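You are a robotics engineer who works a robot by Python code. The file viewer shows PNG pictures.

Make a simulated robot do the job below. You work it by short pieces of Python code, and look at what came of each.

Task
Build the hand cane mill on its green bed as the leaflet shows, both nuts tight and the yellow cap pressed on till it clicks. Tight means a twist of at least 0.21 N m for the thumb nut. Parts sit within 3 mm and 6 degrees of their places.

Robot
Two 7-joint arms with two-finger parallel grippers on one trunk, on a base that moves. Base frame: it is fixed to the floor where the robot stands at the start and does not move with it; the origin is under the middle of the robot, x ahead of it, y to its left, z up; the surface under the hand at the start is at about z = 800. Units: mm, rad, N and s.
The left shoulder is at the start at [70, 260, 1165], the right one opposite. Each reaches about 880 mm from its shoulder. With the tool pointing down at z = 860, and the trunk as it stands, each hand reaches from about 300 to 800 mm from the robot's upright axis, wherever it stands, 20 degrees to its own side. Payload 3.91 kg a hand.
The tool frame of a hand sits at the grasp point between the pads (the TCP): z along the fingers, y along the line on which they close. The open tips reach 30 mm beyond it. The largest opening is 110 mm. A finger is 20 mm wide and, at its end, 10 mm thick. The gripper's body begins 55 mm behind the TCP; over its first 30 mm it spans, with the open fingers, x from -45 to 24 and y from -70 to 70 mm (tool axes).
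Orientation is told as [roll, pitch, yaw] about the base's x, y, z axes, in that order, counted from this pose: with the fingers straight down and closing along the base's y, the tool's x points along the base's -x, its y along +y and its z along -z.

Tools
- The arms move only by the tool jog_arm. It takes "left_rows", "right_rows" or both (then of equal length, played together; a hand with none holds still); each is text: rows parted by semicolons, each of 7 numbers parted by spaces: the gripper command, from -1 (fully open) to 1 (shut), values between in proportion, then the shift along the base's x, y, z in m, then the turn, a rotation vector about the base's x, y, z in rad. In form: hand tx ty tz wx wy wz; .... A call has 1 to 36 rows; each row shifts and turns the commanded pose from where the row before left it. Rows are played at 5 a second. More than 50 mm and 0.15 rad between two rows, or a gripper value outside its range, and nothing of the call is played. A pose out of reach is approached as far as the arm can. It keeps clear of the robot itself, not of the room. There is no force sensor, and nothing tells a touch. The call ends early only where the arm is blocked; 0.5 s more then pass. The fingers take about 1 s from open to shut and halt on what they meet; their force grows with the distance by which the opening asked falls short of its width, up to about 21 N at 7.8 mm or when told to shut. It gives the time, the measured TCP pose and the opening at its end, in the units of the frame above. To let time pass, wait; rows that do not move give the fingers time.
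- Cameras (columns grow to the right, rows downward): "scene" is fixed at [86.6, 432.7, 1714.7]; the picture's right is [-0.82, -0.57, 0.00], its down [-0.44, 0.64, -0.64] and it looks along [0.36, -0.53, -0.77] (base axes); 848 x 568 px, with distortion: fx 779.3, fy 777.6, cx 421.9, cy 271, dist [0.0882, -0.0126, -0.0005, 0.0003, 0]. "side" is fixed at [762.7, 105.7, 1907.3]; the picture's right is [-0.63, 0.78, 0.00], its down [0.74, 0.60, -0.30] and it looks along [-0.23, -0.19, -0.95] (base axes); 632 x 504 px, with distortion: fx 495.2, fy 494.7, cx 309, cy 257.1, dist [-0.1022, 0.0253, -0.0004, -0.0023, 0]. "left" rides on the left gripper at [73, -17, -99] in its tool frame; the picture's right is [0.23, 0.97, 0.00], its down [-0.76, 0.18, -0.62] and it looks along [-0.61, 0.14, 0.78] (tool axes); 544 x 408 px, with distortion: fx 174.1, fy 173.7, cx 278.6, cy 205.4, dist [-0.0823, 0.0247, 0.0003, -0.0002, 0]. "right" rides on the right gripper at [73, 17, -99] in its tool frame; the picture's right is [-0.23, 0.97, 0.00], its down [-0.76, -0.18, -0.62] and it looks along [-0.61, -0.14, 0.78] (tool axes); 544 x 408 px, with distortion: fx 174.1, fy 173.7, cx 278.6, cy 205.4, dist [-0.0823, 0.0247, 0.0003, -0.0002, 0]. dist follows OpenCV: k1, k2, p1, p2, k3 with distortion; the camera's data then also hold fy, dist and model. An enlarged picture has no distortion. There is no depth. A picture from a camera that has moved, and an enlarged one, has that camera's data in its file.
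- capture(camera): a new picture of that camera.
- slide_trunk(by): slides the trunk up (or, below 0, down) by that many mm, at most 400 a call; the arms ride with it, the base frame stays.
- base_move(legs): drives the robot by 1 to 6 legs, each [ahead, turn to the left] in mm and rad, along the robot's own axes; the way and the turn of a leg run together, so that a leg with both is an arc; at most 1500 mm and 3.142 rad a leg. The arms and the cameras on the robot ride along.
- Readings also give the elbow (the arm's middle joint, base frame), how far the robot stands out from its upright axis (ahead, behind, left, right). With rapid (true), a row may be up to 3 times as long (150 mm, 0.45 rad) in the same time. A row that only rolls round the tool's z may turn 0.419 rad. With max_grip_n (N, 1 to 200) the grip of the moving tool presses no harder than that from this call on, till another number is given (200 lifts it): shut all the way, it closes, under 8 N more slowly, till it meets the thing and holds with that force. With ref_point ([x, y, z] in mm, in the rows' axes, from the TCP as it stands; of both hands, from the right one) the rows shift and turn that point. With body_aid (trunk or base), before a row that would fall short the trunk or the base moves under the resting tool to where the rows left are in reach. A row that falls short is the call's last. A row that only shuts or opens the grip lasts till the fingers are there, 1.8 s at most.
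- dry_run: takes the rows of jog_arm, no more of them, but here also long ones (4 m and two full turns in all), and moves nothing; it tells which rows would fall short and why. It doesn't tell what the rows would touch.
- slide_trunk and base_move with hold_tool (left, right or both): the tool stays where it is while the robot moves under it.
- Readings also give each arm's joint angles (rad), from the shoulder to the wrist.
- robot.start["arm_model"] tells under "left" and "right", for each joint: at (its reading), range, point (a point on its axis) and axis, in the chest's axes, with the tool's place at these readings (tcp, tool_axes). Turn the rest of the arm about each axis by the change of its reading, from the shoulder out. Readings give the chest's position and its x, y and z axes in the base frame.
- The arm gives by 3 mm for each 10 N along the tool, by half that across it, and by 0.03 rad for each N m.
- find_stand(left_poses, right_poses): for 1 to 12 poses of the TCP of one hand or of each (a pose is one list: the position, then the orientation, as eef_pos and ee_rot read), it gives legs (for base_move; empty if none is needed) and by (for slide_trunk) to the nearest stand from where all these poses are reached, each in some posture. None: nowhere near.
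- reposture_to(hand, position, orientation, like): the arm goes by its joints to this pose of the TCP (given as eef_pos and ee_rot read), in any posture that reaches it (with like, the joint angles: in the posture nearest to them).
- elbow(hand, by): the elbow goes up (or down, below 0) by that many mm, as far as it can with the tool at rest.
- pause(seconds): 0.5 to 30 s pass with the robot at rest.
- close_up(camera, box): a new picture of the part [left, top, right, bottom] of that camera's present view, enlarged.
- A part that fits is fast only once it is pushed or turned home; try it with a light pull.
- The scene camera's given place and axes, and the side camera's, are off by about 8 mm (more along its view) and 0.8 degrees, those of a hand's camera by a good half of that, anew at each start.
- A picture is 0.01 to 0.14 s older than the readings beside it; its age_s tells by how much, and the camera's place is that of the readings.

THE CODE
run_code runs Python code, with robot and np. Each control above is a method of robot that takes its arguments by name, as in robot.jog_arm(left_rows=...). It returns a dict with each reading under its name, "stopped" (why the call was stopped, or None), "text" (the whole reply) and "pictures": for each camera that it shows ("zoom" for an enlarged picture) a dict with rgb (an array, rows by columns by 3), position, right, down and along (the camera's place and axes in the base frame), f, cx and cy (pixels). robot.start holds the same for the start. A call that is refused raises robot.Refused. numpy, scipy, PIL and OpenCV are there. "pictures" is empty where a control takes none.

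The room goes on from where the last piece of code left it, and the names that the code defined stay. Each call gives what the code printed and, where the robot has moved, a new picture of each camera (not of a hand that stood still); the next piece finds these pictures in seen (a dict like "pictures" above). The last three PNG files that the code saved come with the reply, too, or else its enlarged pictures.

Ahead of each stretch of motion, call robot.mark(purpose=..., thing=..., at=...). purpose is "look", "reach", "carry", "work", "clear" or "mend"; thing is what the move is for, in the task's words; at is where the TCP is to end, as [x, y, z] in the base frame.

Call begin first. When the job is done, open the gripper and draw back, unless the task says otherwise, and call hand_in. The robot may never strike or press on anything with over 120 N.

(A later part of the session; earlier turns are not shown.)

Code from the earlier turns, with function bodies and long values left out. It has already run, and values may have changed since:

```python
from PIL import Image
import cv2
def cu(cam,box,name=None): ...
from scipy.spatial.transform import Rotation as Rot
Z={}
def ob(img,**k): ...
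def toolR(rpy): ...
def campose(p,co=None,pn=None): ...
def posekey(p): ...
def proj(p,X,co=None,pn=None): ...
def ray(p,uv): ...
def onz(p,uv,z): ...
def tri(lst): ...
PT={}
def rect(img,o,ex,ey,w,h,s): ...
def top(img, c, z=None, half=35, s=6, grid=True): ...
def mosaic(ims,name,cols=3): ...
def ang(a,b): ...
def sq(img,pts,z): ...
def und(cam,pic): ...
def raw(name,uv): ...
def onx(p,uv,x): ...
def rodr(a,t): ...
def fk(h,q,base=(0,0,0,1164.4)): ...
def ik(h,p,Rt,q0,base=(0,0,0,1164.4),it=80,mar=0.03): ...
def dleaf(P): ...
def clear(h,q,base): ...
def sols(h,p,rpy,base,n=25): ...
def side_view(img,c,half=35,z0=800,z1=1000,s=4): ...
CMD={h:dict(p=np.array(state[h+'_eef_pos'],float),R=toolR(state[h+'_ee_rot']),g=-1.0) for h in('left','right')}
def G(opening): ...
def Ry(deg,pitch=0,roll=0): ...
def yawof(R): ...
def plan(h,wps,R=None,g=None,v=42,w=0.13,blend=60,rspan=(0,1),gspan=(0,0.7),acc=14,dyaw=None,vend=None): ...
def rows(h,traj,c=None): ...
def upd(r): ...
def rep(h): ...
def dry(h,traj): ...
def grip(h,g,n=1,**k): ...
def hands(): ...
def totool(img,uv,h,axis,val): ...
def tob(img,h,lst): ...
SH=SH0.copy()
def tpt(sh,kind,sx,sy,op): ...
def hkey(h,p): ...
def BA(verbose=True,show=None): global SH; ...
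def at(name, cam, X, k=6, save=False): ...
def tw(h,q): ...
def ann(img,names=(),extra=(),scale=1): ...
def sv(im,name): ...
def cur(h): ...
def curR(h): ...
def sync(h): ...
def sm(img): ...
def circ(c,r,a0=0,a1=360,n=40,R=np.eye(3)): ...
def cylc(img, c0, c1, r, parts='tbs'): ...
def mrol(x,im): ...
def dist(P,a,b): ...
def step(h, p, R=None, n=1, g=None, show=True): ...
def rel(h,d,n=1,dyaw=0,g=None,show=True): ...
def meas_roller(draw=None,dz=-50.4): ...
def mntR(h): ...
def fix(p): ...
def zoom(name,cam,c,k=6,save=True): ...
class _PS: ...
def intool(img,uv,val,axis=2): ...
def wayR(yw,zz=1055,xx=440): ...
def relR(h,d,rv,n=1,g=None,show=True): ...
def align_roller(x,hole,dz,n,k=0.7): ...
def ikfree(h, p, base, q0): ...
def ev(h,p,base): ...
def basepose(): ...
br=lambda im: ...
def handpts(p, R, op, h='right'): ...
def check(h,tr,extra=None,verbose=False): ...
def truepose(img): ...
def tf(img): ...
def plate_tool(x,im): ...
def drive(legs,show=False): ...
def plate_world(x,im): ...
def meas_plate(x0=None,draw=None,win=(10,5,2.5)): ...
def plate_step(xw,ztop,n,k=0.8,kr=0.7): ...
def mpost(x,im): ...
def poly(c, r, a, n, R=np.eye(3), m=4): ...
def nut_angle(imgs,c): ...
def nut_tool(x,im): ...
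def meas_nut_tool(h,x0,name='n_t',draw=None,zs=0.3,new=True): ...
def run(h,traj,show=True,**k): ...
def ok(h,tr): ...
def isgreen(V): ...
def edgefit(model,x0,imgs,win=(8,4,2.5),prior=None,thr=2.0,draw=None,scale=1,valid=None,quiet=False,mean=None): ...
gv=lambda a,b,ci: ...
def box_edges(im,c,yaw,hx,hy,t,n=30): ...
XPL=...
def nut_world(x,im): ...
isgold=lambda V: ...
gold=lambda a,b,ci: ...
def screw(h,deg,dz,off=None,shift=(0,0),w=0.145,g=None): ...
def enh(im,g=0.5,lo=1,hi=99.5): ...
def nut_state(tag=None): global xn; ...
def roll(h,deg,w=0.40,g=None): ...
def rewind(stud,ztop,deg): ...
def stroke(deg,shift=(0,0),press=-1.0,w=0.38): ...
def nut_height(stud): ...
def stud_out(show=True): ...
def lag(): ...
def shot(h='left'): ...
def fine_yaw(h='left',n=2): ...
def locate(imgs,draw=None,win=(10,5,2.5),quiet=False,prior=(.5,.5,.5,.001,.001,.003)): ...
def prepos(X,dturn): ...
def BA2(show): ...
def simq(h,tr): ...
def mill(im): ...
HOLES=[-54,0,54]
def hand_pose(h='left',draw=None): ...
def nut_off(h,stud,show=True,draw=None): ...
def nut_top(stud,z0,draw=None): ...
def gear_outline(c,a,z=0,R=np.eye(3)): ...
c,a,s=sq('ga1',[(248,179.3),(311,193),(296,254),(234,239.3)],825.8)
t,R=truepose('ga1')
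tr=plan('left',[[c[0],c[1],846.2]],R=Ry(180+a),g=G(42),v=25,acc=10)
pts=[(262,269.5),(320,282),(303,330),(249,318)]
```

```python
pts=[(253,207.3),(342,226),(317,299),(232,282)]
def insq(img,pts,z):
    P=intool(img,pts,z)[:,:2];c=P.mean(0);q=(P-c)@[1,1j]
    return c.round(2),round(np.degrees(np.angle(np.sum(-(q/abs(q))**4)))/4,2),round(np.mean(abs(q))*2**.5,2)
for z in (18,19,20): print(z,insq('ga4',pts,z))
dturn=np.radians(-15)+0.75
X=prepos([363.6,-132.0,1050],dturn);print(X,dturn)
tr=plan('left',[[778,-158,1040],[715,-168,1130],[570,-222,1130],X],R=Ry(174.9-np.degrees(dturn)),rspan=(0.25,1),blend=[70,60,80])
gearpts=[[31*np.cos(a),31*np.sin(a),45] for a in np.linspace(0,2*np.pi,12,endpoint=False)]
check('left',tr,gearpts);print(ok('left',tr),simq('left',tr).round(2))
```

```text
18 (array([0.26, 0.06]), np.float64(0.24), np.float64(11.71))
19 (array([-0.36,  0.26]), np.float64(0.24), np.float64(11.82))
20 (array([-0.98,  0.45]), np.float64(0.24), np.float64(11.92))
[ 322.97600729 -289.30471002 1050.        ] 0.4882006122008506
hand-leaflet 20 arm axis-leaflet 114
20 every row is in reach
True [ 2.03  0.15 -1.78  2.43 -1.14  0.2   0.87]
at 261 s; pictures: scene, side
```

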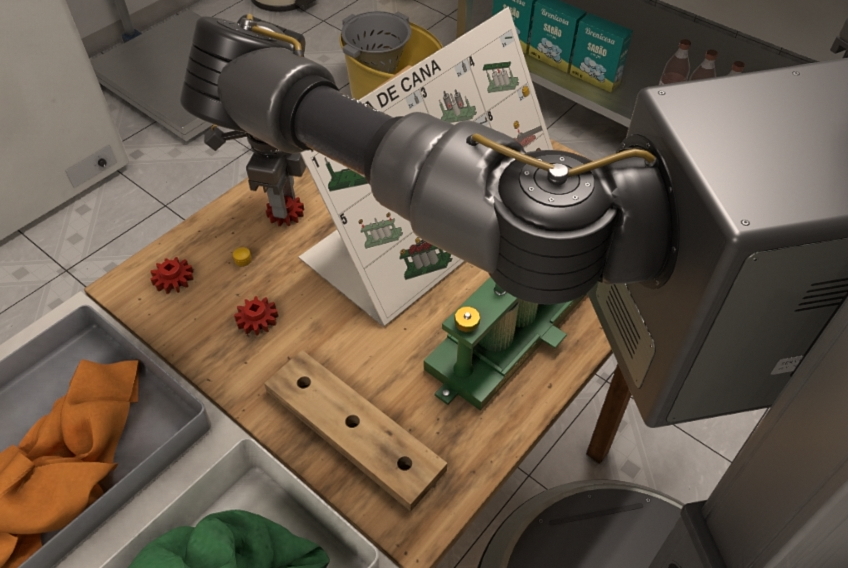

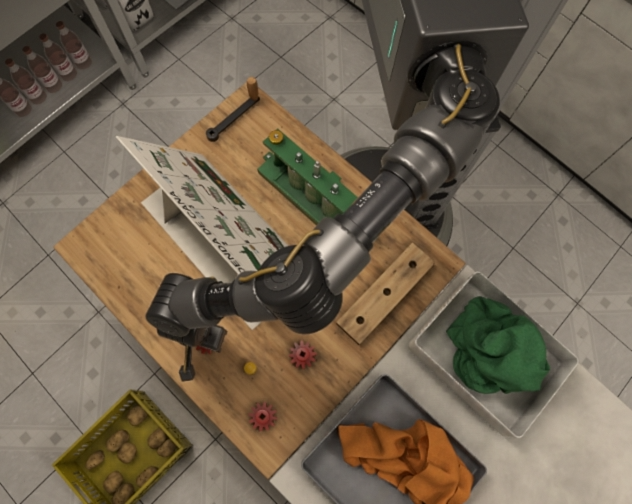

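```python
robot.mark(purpose='carry',thing='red gear (left short roller)',at=[363.6,-132.0,973.5])
run('left',tr)
drive([[0,float(dturn)]])
rep('left');rep('right')
t,R=hand_pose('left',draw='a.png');print(t,yawof(R))
```

```text
left t 265.4 pos [322.1, -289.1, 1046.5] rpy [ -0.11   0.17 147.14] open 29.5 err [-0.9  0.2 -3.5] [ 0.   -0.21  0.21] q [2.107, 0.115, -1.881, 2.428, -1.019, 0.176, 0.88] elb [510.7, -204.4, 1427.8] chest [29.5, -130.6, 1243.3]
(267.3, [27.4, -130.4, -0.265])
left t 267.3 pos [362.2, -136.4, 1047.1] rpy [ -0.23   0.23 174.64] open 29.5 err [0. 0. 0.] [0. 0. 0.] q [2.107, 0.117, -1.881, 2.429, -1.021, 0.176, 0.881] elb [489.0, 28.1, 1425.9] chest [28.8, -130.4, 1241.9]
right t 267.3 pos [320.9, -498.1, 1074.9] rpy [  -0.06    0.   -179.74] open 44.4 err [0. 0. 0.] [0. 0. 0.] q [2.304, 0.71, -2.196, 2.428, -1.1, 0.276, -0.232] elb [198.8, -681.6, 1430.3] chest [28.8, -130.4, 1241.9]
[ 362.81232024 -136.01345427 1047.34427717] [ -0.18119738   0.31717913 174.79448492]
at 267 s; pictures: scene, right, left, side, a.png
```

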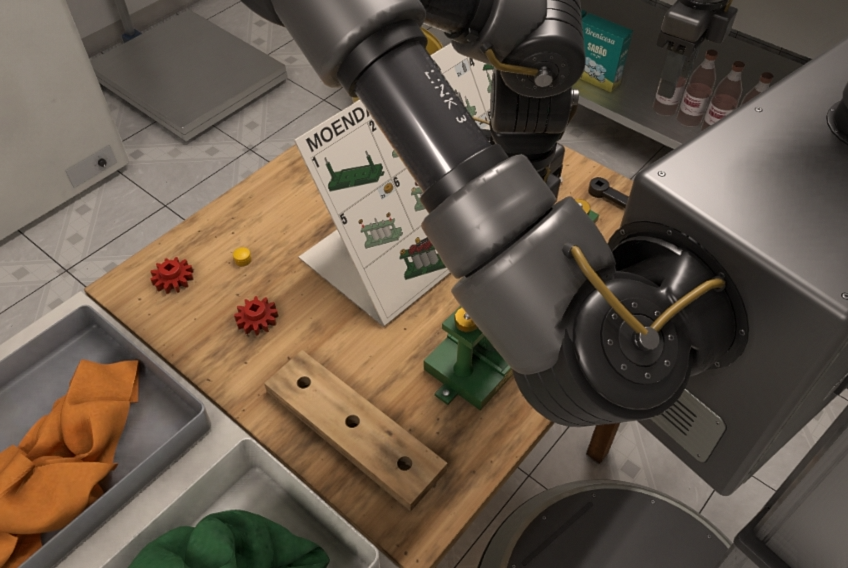

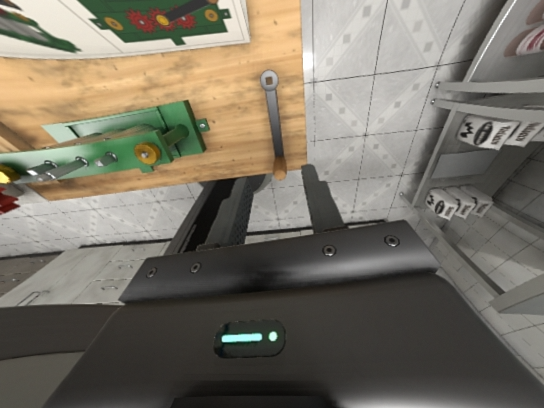

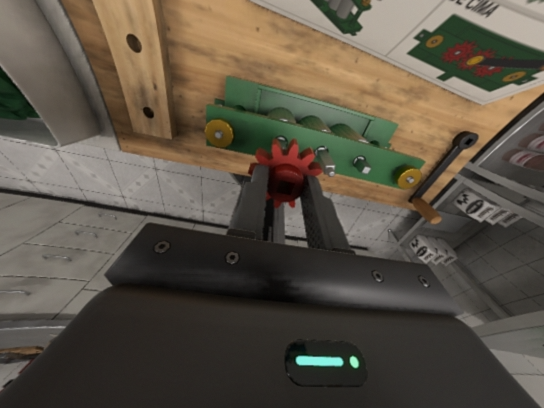

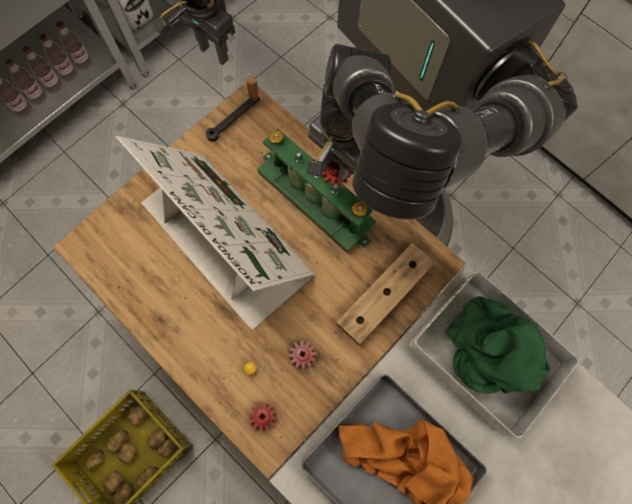

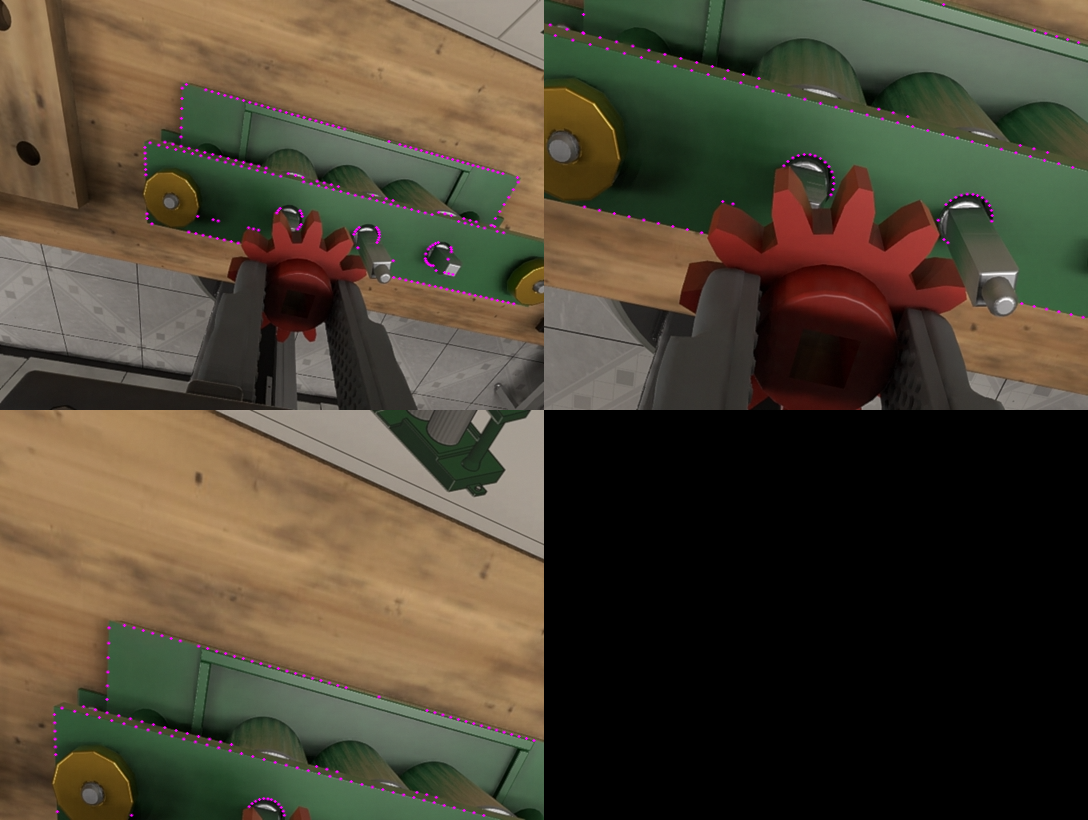

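```python
at('s1','left',[356,-215,960],k=6)
at('s2','side',[361,-165,970],k=6)
at('s3','right',[361,-165,960],k=5)
at('s4','scene',[361,-165,960],k=6)
mosaic([ann('s1',['tM','tR']),ann('s2',['tL','tM','tR']),ann('s3',['tL','tM','tR']),ann('d11',['tL','tM','tR'])],'a.png',2)
```

```text
at 267 s; pictures: a.png
```

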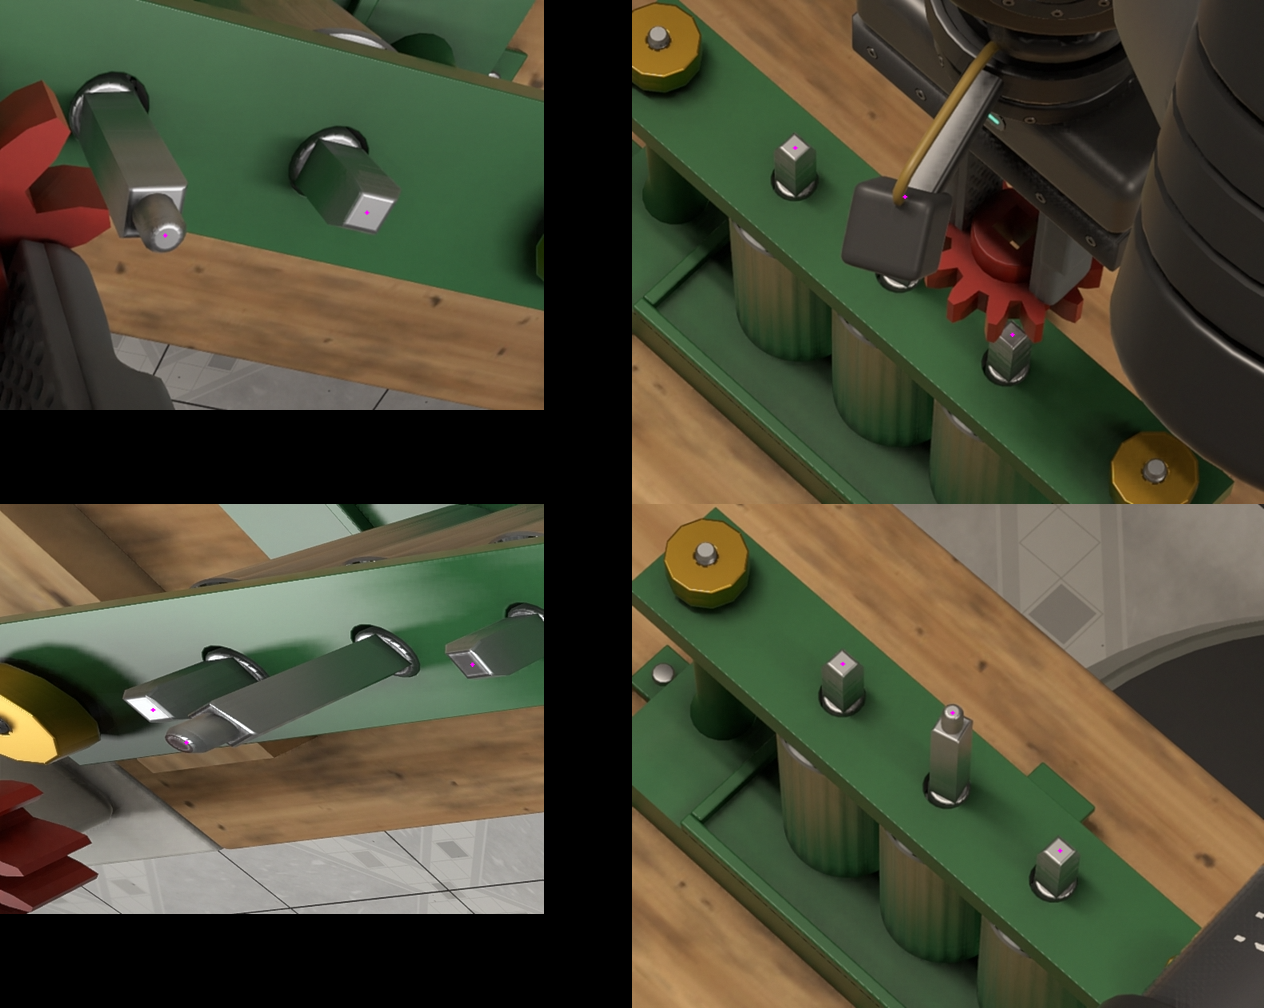

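```python
at('s5','right',[361,-150,965],k=6)
locate(['s3','s5'])
ims=[top('d11',PT['tL'],half=12,s=16),top('s3',PT['tL'],half=12,s=16),top('s1',PT['tR'],half=12,s=16),top('d11',PT['tR'],half=12,s=16),top('s1',PT['tM'],z=975.3,half=12,s=16),top('s3',PT['tR'],half=12,s=16)]
mosaic(ims,'a.png',3)
```

```text
located [ 321.1  -498.65 1074.46] [  -0.04   -0.03 -179.68] corr [ 0.2  -0.55 -0.44] [-0.01  0.03  0.06]
at 267 s; pictures: a.png
```

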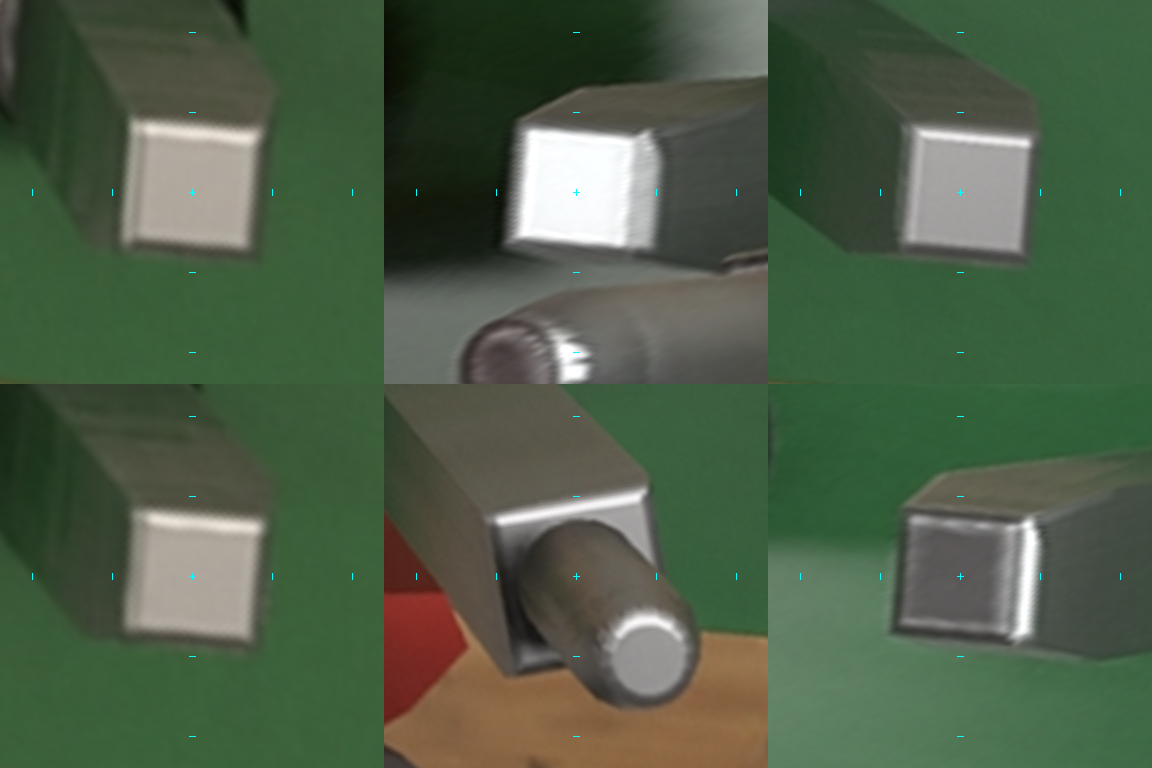

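```python
def rot_top(img,c,z,half,s,ang):
    im=top(img,c,z=z,half=half*1.42,s=s,grid=False);n=im.shape[0]
    M=cv2.getRotationMatrix2D((n/2,n/2),-ang,1);im=cv2.warpAffine(im,M,(n,n),flags=cv2.INTER_CUBIC)
    k=int(n/2-half*s);im=im[k:k+int(2*half*s),k:k+int(2*half*s)].copy();n=im.shape[0]
    for t in range(-int(half//5)*5,int(half)+1,5):
        q=int(n/2+t*s);cv2.line(im,(q,n//2-3),(q,n//2+3),(0,255,255),1);cv2.line(im,(n//2-3,q),(n//2+3,q),(0,255,255),1)
    return im
Image.fromarray(rot_top('ga1',[781.1,-157.2,813.8],813.8,35,14,22.2)).save('a.png')
```

```text
at 267 s; pictures: a.png
```

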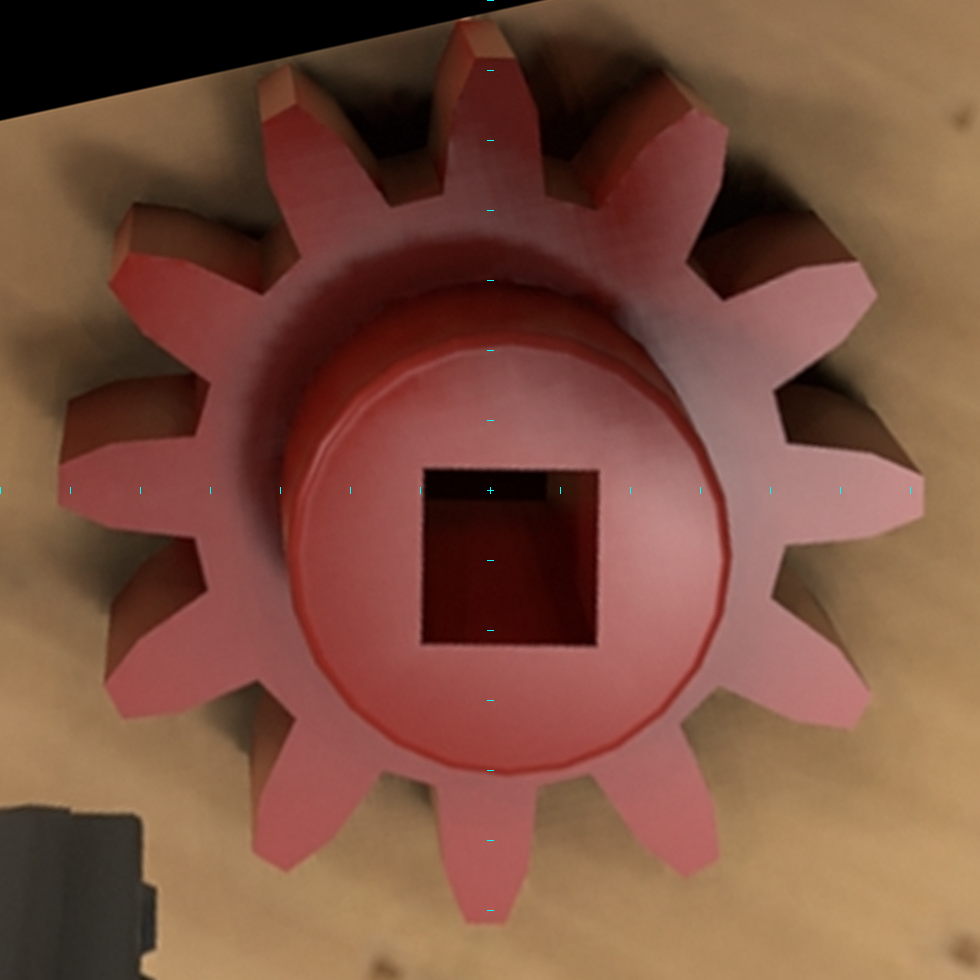

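```python
isred=lambda V:(V[...,0]>V[...,1]*1.55)&(V[...,0]>V[...,2]*1.4)&(V[...,1]<V[...,2]*1.45+6)
redv=lambda a,b,ci:isred(a)|isred(b)
def gearcurves(c,R,hub=True,dz=12.0,teeth=range(12)):
    # c: hub top centre, R: gear axes (z up, x along a square's normal)
    o=[]
    if hub: o+=poly(c,5.85,0,4,R,m=6)
    for k in teeth:
        Rk=R@rodr([0,0,1],k*np.pi/6);b=c-R[:,2]*dz
        for s in(1,-1):
            for (r0,w0,r1,w1) in((22.3,3.5,26.3,3.03),(27.6,2.72,30.4,1.64)):
                o.append(b+np.stack([np.linspace(r0,r1,3),s*np.linspace(w0,w1,3),np.zeros(3)],-1)@Rk.T)
        o.append(b+np.stack([np.full(3,30.9),np.linspace(-.9,.9,3),np.zeros(3)],-1)@Rk.T)
    return o
FLIP=np.diag([-1.,1,-1])
def gear_in_hand(imgs,x0,draw=None,win=(5,3,2),prior=(2,2,2,.03,.03,.05)):
    t,R=truepose(imgs[0])
    def model(x,im): return gearcurves(t+R@x[:3],R@Rot.from_rotvec(x[3:]).as_matrix()@FLIP,hub=(Z[im]['cam']=='left'))
    x=edgefit(model,x0,imgs,win=win,valid=redv,prior=list(prior),draw=draw,quiet=True)
    print('gear in hand',x[:3].round(2),np.degrees(x[3:]).round(2));return x
zoom('gh','left',[285,172],k=5,save=False)
t,R=truepose('gh')
at('gs','side',tw('left',[0,0,30]),k=6);at('gr','right',tw('left',[0,0,30]),k=6)
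x1=gear_in_hand(['gh'],[0.2,0.1,18.3,0,0,0.004])
x2=gear_in_hand(['gh','gs'],x1,draw='a.png')
```

```text
gear in hand [ 0.14 -0.01 18.23] [ 0.05 -0.27  0.86]
gear in hand [ 0.2  -0.   18.08] [ 0.15 -0.17  0.89]
at 267 s; pictures: a.png
```

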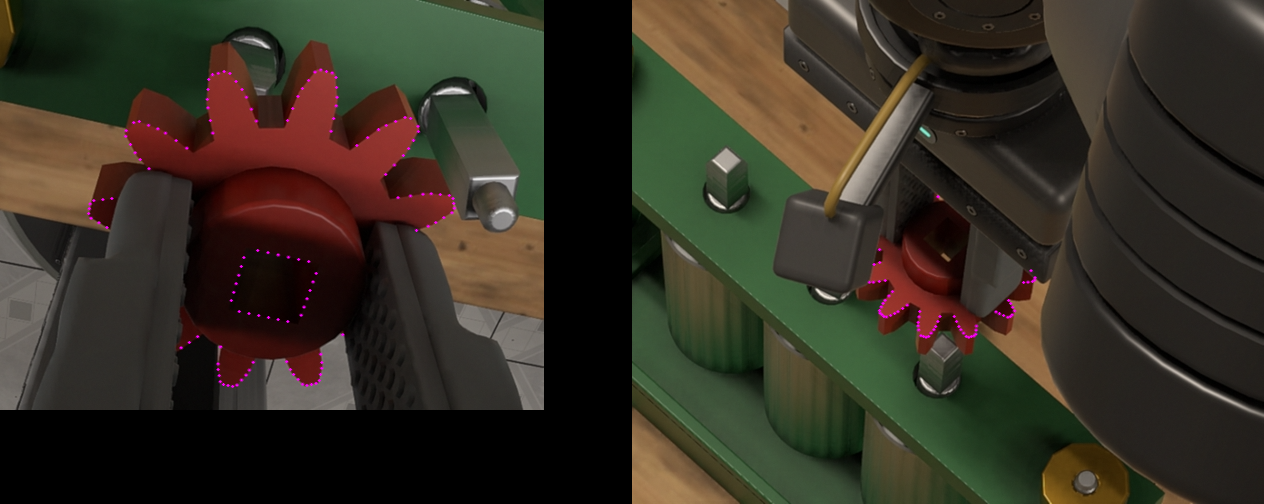

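```python
GH=x2.copy()
def gear_now(h='left',draw=None):
    t,R=hand_pose(h,draw);Rg=R@Rot.from_rotvec(GH[3:]).as_matrix()@FLIP
    top_=t+R@GH[:3];bot=top_-Rg[:,2]*25.5
    ang=np.degrees(np.arctan2(Rg[1,0],Rg[0,0]));ang=(ang+45)%90-45
    print('tcp',t.round(2),yawof(R).round(2),'gear bottom',bot.round(2),'angle',round(ang,2),'axis',np.degrees(Rg[:2,2]).round(2))
    return t,R,bot,ang
t,R,bot,ang=gear_now()
CMD['left']['p']=t.copy();CMD['left']['R']=R.copy()
TL=np.array([363.7,-132.05,952.7])
Rt=Ry(176.3)
tr=plan('left',[TL+[0,0,4]-Rt@(GH[:3]+[0,0,25.5])],R=Rt,v=25,acc=9)
assert ok('left',tr);run('left',tr)
t,R,bot,ang=gear_now(draw='a.png')
at('gs','side',TL,k=6,save=True)
```

```text
tcp [ 362.82 -136.01 1047.29] [ -0.18   0.31 174.79] gear bottom [ 363.2  -135.84 1003.71] angle -6.1 axis [-0.17 -0.31]
5 every row is in reach
left t 268.8 pos [366.1, -131.3, 1001.5] rpy [  0.11  -0.34 176.13] open 29.5 err [2.6 0.7 1.2] [-0.09  0.35 -0.17] q [1.986, 0.096, -1.957, 2.417, -1.038, 0.038, 0.878] elb [507.8, 16.7, 1387.4] chest [29.9, -129.9, 1242.3]
tcp [ 365.81 -131.21 1001.47] [  0.16  -0.12 176.24] gear bottom [ 365.84 -131.27  957.89] angle -4.65 axis [ 0.29 -0.  ]
at 269 s; pictures: scene, left, side, a.png, gs.png
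```

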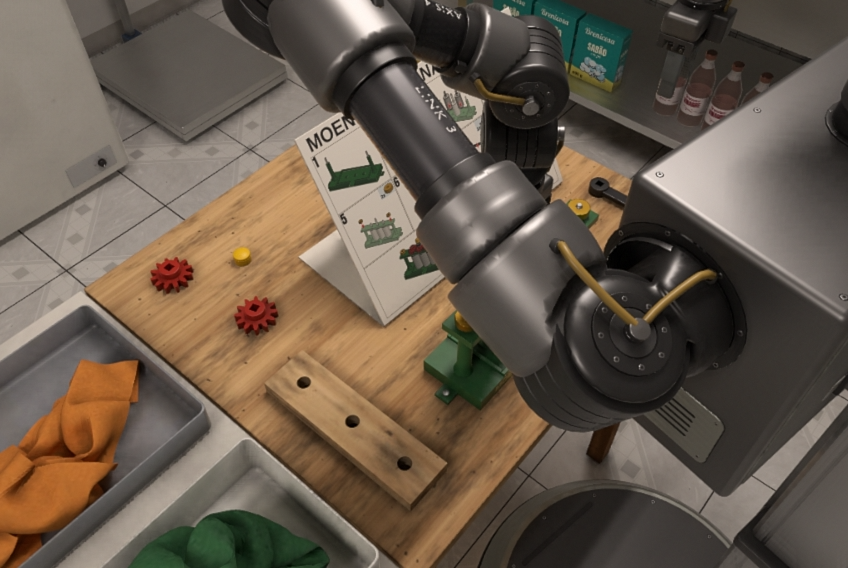

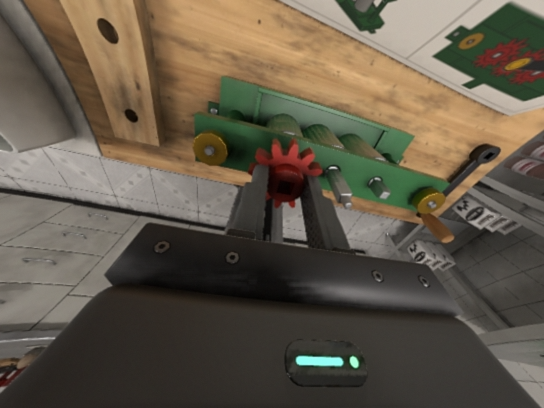

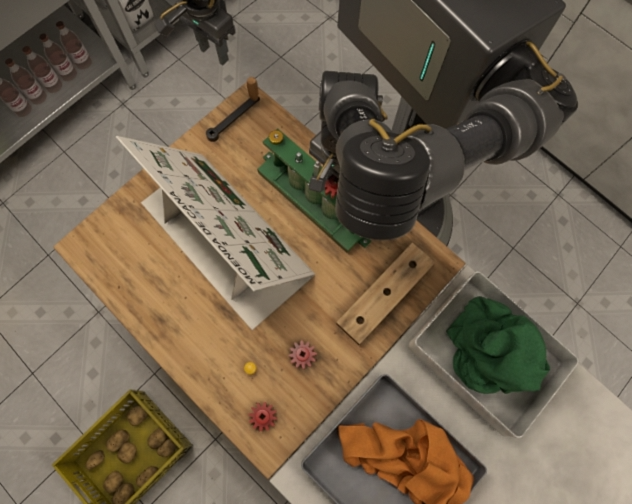

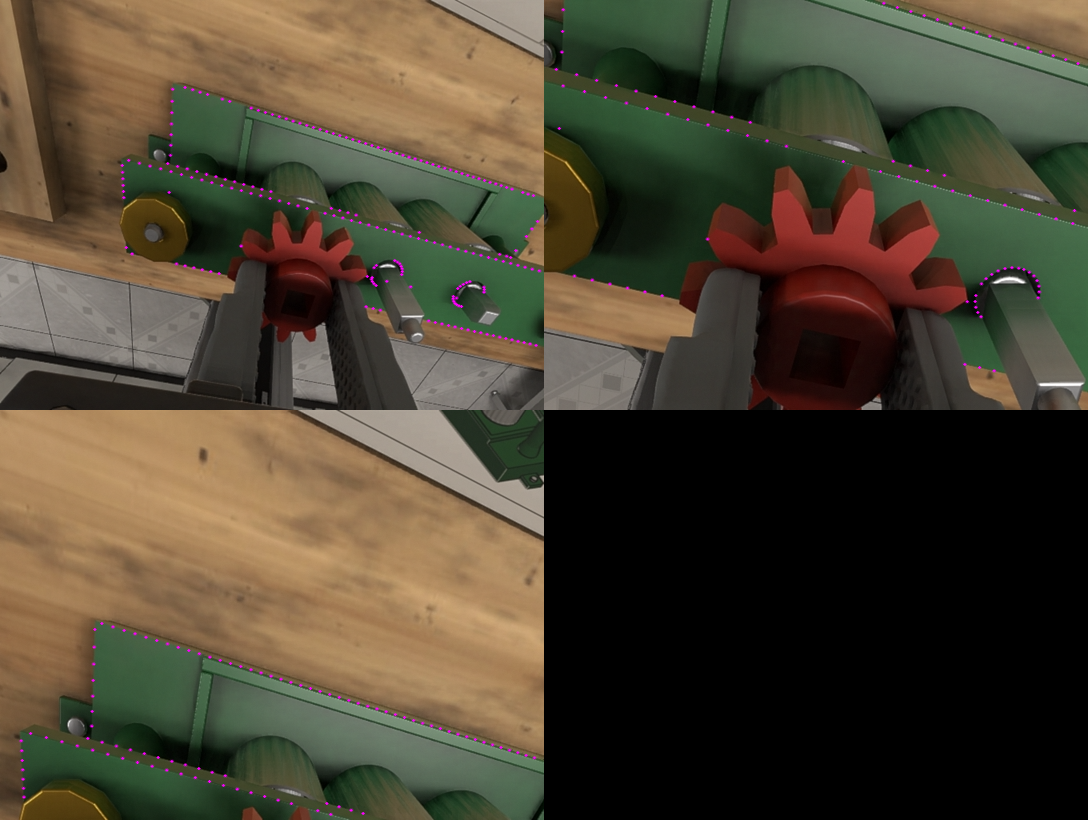

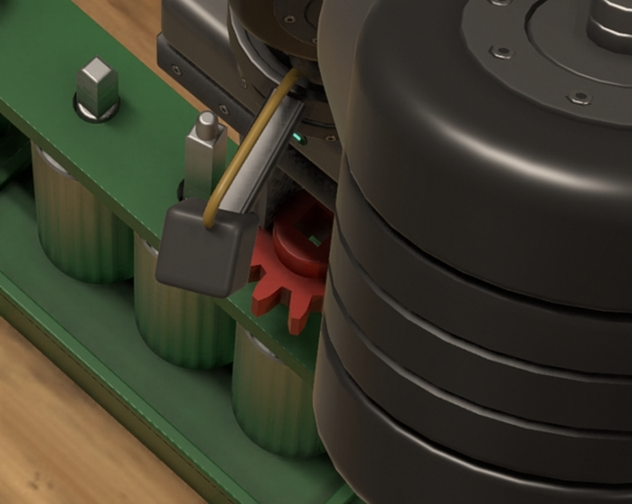

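```python
HOLES[:]=[s for s in HOLES if not np.linalg.norm((XPL[:3]+rodr([0,0,1],XPL[3])@[0,s,0]-PT['hL'])[:2])<5];print(HOLES)
e=TL-bot
rel('left',[0.75*e[0],0.75*e[1],-3.8],n=2)
t,R,bot,ang=gear_now()
```

```text
[-54, 0]
left t 269.5 pos [363.6, -132.3, 997.8] rpy [  0.06  -0.34 176.13] open 29.5 err [1.7 0.3 1.3] [-0.03  0.35 -0.17] q [1.974, 0.087, -1.96, 2.417, -1.038, 0.024, 0.885] elb [505.8, 12.2, 1379.7] chest [29.8, -130.2, 1242.3]
tcp [ 363.62 -132.02  997.39] [  0.09  -0.19 176.23] gear bottom [ 363.6  -132.02  953.81] angle -4.67 axis [ 0.35 -0.08]
at 270 s; pictures: scene, left, side, 850_zoom.png, 851_zoom.png, 852_zoom.png
```

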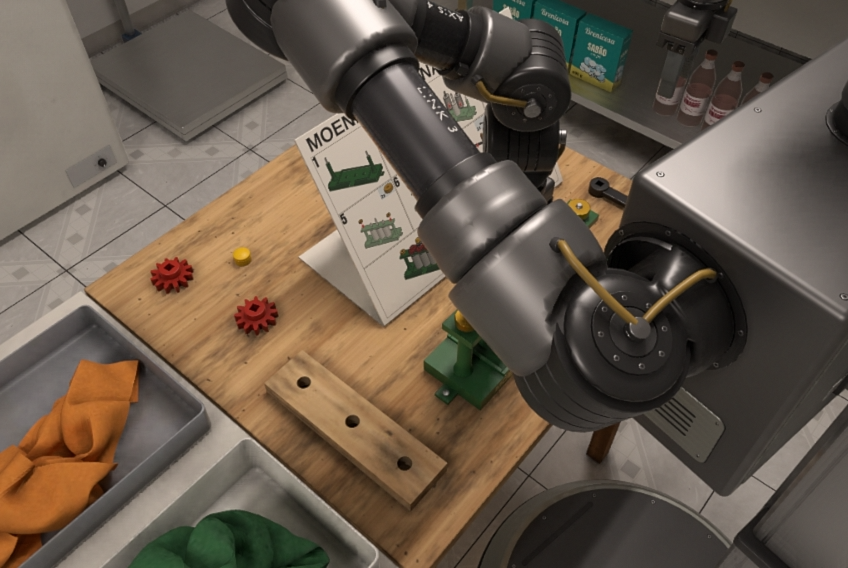

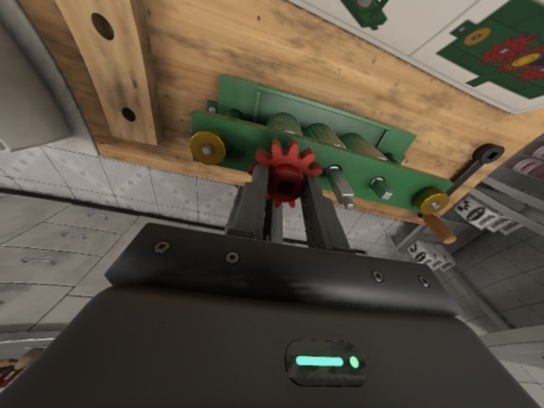

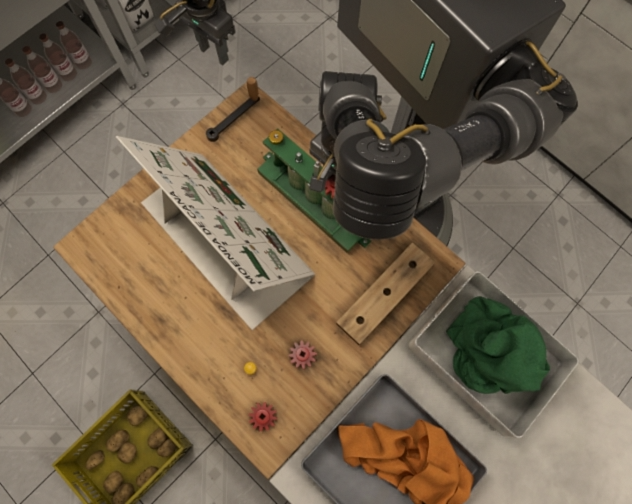

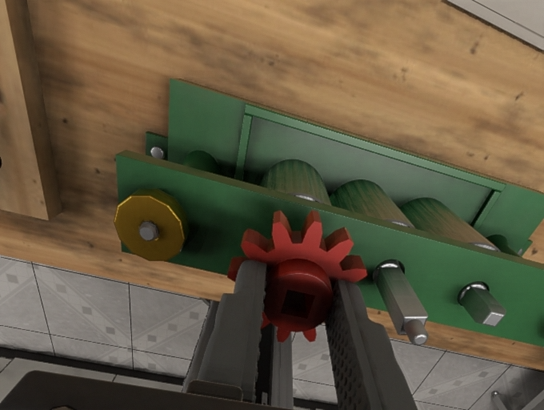

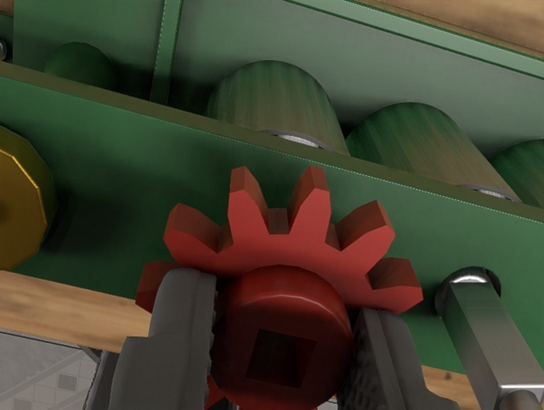

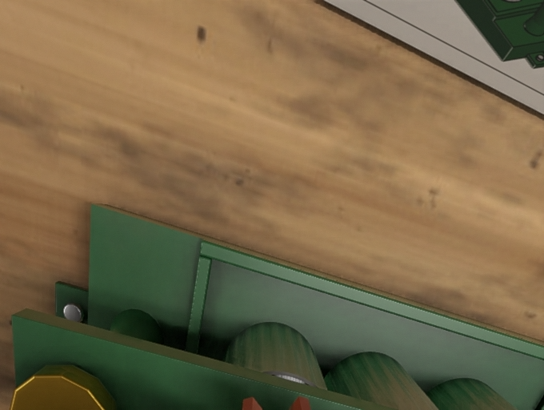

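```python
rel('left',[0,0,-10],n=3)
t,R,bot,ang=gear_now()
zoom('gh','left',[285,172],k=5,save=False);x=gear_in_hand(['gh'],GH)
if abs(x[2]-GH[2])<0.8 and bot[2]<945.5:
    e=TL-bot
    rel('left',[0.5*e[0],0.5*e[1],929.0-bot[2]],n=4)
    t,R,bot,ang=gear_now()
zoom('gh','left',[285,172],k=5,save=True);x=gear_in_hand(['gh'],GH)
at('gr','right',TL,k=6,save=True)
```

```text
left t 270.4 pos [364.2, -132.0, 987.9] rpy [  0.06  -0.34 176.13] open 29.5 err [2.3 0.6 1.4] [-0.03  0.35 -0.17] q [1.948, 0.08, -1.976, 2.409, -1.044, -0.003, 0.878] elb [513.4, 8.1, 1370.0] chest [29.8, -129.9, 1242.3]
tcp [ 363.82 -132.2   987.77] [  0.14  -0.03 176.24] gear bottom [ 363.92 -132.24  944.18] angle -4.65 axis [ 0.2  -0.02]
gear in hand [ 0.19 -0.03 18.06] [ 0.02 -0.17  0.79]
left t 271.5 pos [363.7, -132.0, 973.4] rpy [  0.    -0.06 176.07] open 29.5 err [1.9 0.5 2.1] [ 0.    0.06 -0.23] q [1.911, 0.066, -1.998, 2.4, -1.051, -0.049, 0.878] elb [513.6, 4.9, 1357.1] chest [30.1, -130.0, 1242.5]
tcp [ 363.44 -132.16  973.23] [  0.13   0.08 176.28] gear bottom [ 363.63 -132.2   929.65] angle -4.61 axis [ 0.09 -0.02]
gear in hand [ 0.2  -0.05 17.97] [-0.01  0.14  0.8 ]
at 272 s; pictures: scene, left, side, gh.png, gr.png
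```

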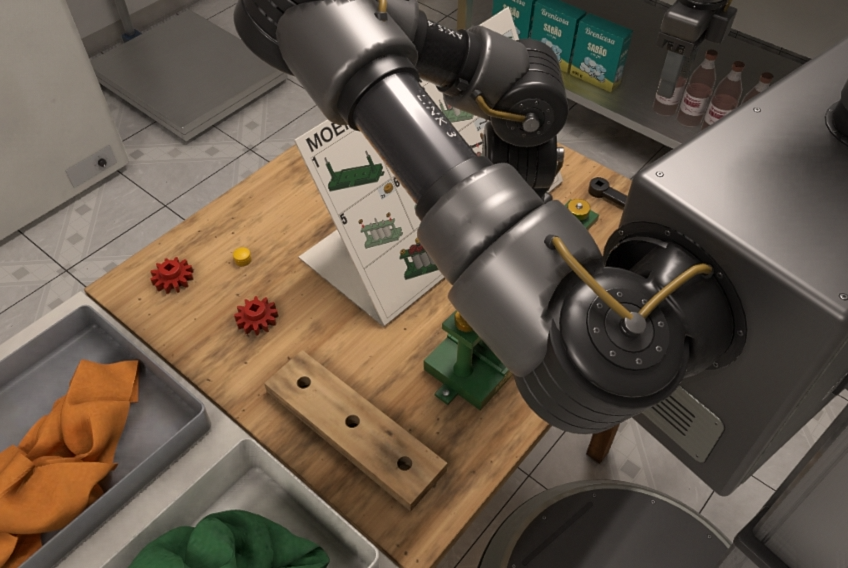

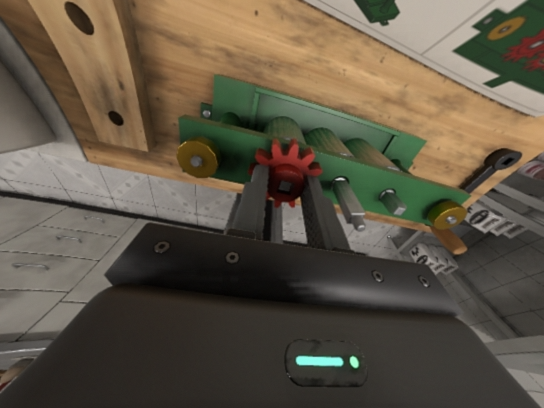

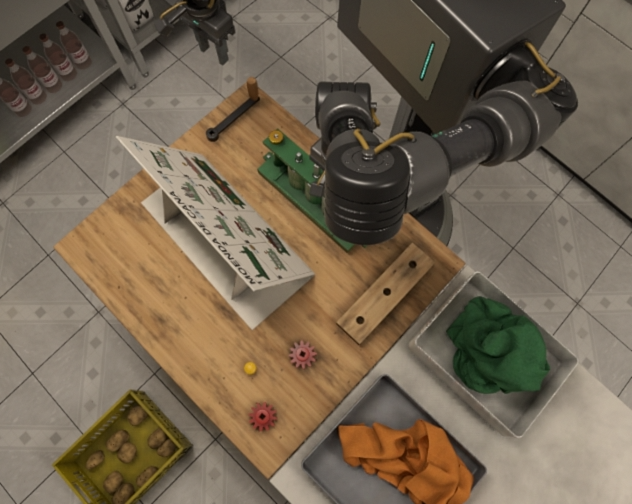

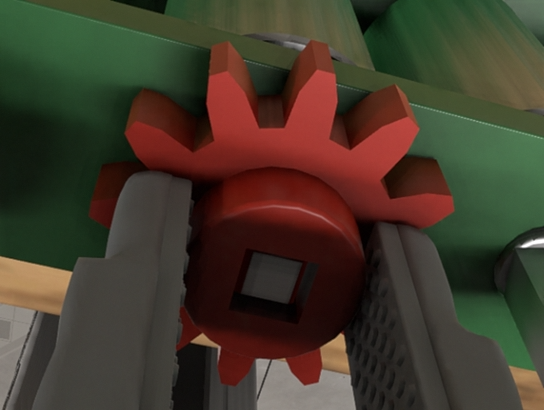

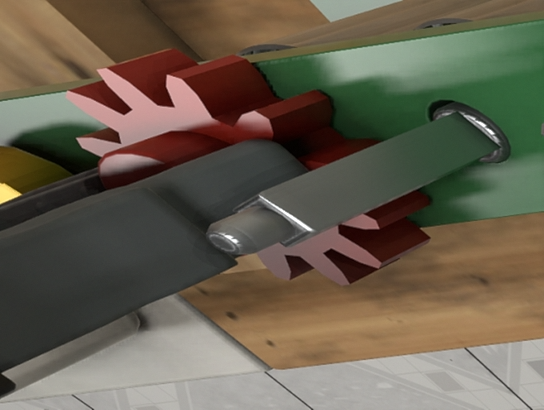

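```python
robot.mark(purpose='clear',thing='red gear (left short roller)',at=[363.6,-132.0,1020])
grip('left',G(42),show=False)
t,R=hand_pose('left');CMD['left']['p']=t.copy();CMD['left']['R']=R.copy()
zoom('gh','left',[285,172],k=5,save=True);x=gear_in_hand(['gh'],GH);print('hub top',t+R@x[:3])
GCp=PT['GC']
tr=plan('left',[t+[0,0,48],[500,20,1020],[660,30,985],[GCp[0],GCp[1],890]],R=Ry(192.4),g=G(44),rspan=(0.1,0.85),blend=[22,70,60],acc=13)
check('left',tr);print(ok('left',tr),simq('left',tr).round(2))
for g,p,R_ in tr[:5]: print(p.round(1))
```

```text
gear in hand [ 1.19 -0.98 17.91] [0.08 0.03 0.78]
hub top [ 363.6856222  -132.17081944  955.12461805]
hand-leaflet 42 arm axis-leaflet 116
15 every row is in reach
True [ 1.73  0.54 -2.26  1.46 -0.98  0.2  -0.15]
[ 362.4 -133.   979.3]
[ 362.4 -133.   998.1]
[ 373.6 -120.5 1020.6]
[ 400.9  -90.2 1020.7]
[ 428.5  -59.5 1020.5]
at 272 s; pictures: scene, left, side, gh.png
```

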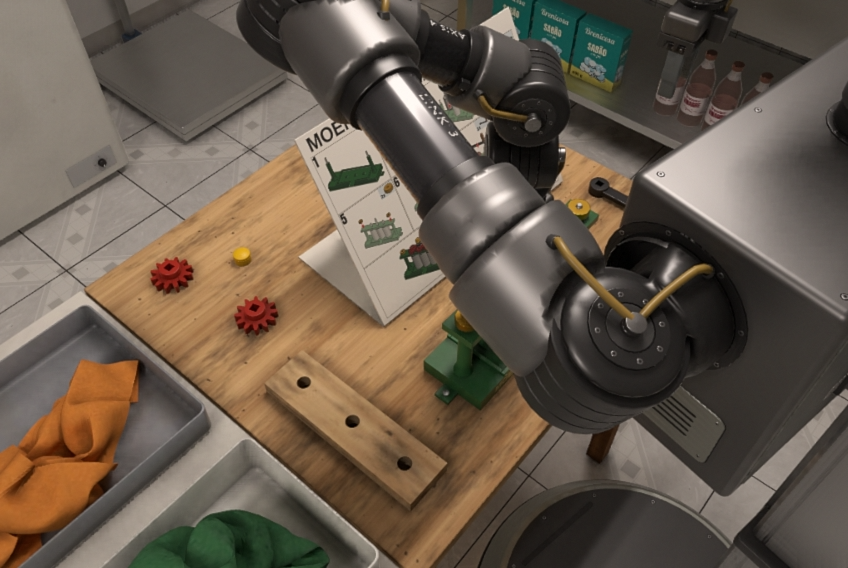

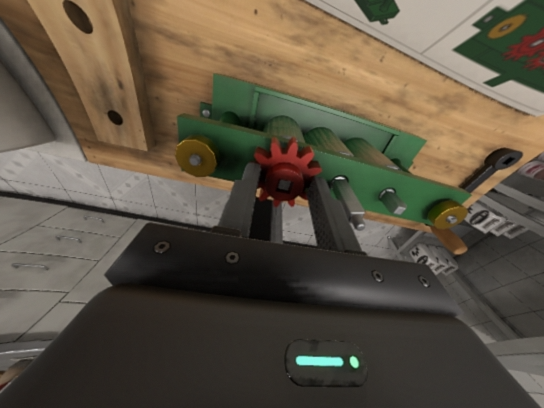

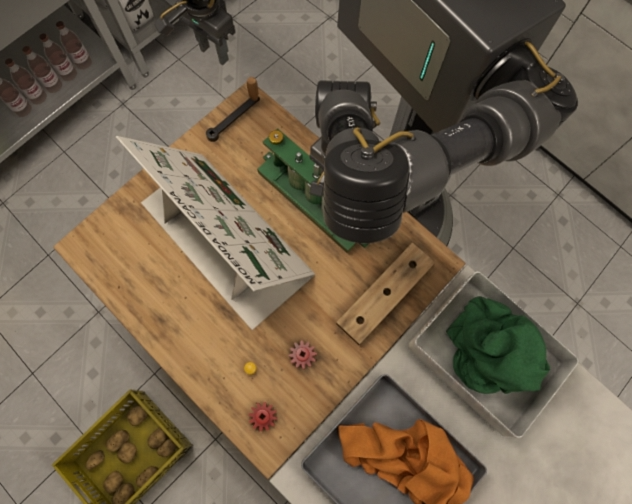

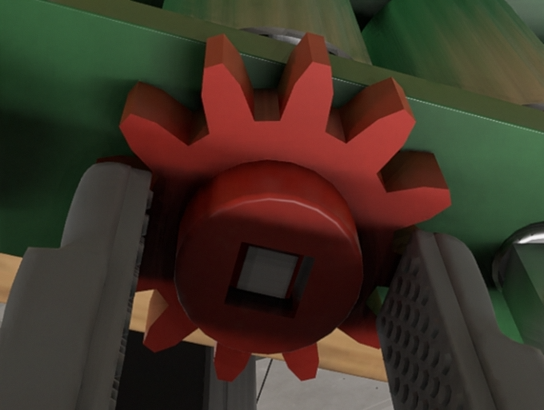

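```python
robot.mark(purpose='reach',thing='red gear (second)',at=[671.4,27.3,845.5])
run('left',tr)
at('gc1','left',PT['GC'],k=5,save=False)
def gear_on_table(img,c0,a0,draw='a.png'):
    def model(x,im): return gearcurves(x[:3],rodr([0,0,1],x[3]))
    x=edgefit(model,[c0[0],c0[1],825.8,np.radians(a0)],[img],win=(10,5,2.5),valid=redv,prior=[3,3,1,.1],draw=draw,quiet=True)
    print('gear',x[:3].round(2),np.degrees(x[3]).round(2));return x
xg=gear_on_table('gc1',PT['GC'],12.4)
t,R=truepose('gc1');print(t,yawof(R))
```

```text
left t 275.8 pos [670.3, 24.9, 886.9] rpy [  -0.06   -0.34 -167.88] open 43.1 err [-1.1 -2.4 -3.1] [-0.02  0.35 -0.28] q [1.698, 0.545, -2.206, 1.443, -1.023, 0.183, -0.18] elb [536.1, 181.9, 1266.6] chest [29.5, -129.8, 1243.3]
gear [671.75  26.67 825.41] 13.0
[671.2490035   24.4600911  887.21141459] [  -0.12311061   -0.38160982 -167.83137438]
at 276 s; pictures: scene, left, side, a.png
```

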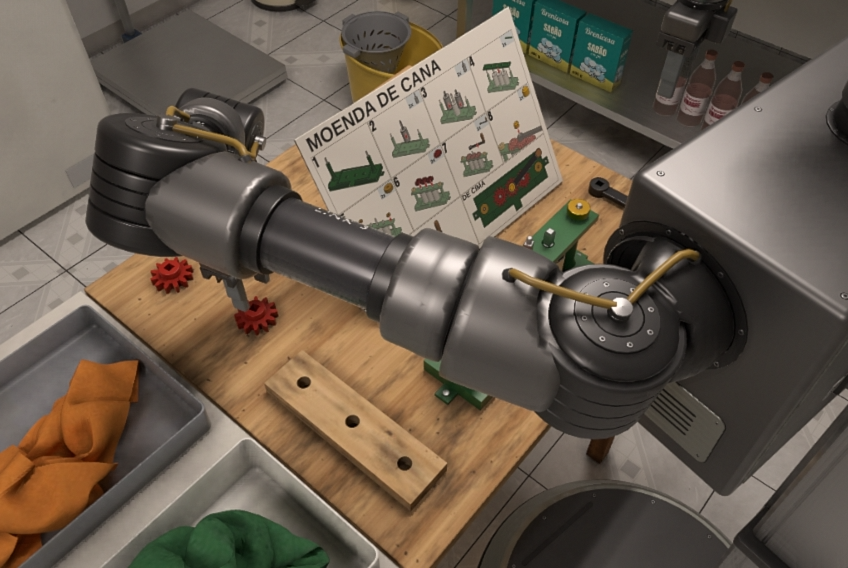

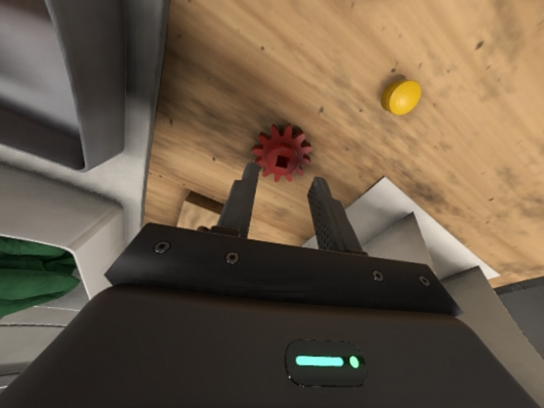

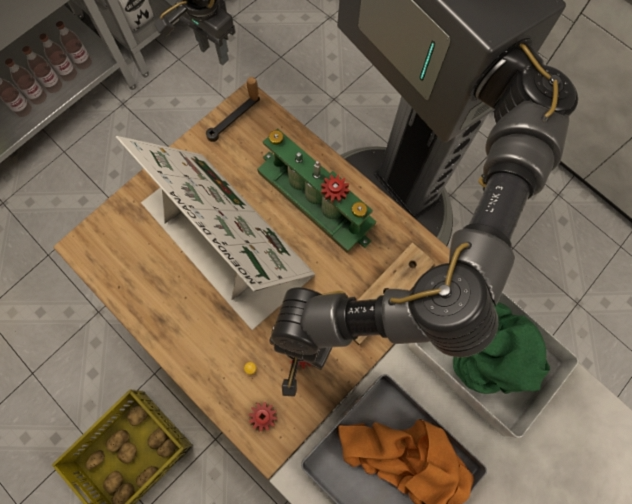

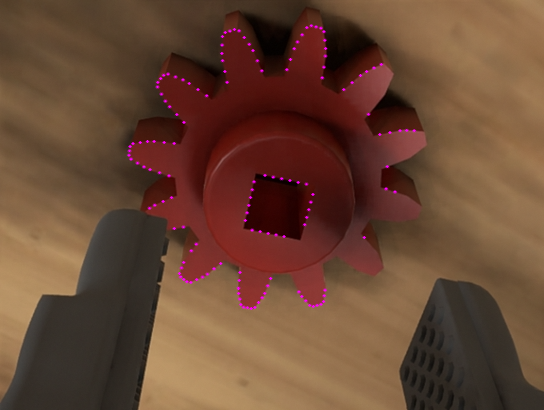

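```python
CMD['left']['p']=t.copy();CMD['left']['R']=R.copy()
tr=plan('left',[[xg[0],xg[1],845.0]],R=Ry(180+np.degrees(xg[3])),g=G(42),v=25,acc=10)
assert ok('left',tr);run('left',tr)
zoom('gh','left',[285,172],k=5,save=False);x=gear_in_hand(['gh'],[0,0,19,0,0,0],win=(10,5,2.5),draw='a.png')
if abs(x[0])<2 and abs(x[1])<2.5 and 17.3<x[2]<21.5:
    grip('left',1.0)
    zoom('gh','left',[285,172],k=5,save=False);GH=gear_in_hand(['gh'],x*[1,0,1,1,1,1],win=(8,4,2),draw='a.png')
at('gsL','side',[363.7,-132.1,950],k=6,save=True)
```

```text
5 every row is in reach
left t 277.9 pos [670.0, 29.4, 845.8] rpy [   0.      0.06 -166.9 ] open 42.4 err [-1.8  2.7  0.8] [ 0.01 -0.06  0.09] q [1.602, 0.541, -2.187, 1.381, -0.984, 0.131, -0.202] elb [539.0, 180.6, 1236.0] chest [29.4, -129.6, 1243.3]
gear in hand [-0.51  1.9  19.96] [ 0.07 -0.16  0.2 ]
left t 279.4 pos [670.2, 29.6, 846.5] rpy [  -0.06    0.06 -166.9 ] open 29.3 err [-1.6  2.9  1.5] [ 0.07 -0.04  0.09] q [1.604, 0.541, -2.185, 1.381, -0.986, 0.133, -0.202] elb [539.6, 180.2, 1236.1] chest [29.3, -129.8, 1243.3]
gear in hand [-0.81 -0.01 21.02] [-0.05 -0.11  0.18]
at 279 s; pictures: scene, left, side, a.png, gsL.png
```

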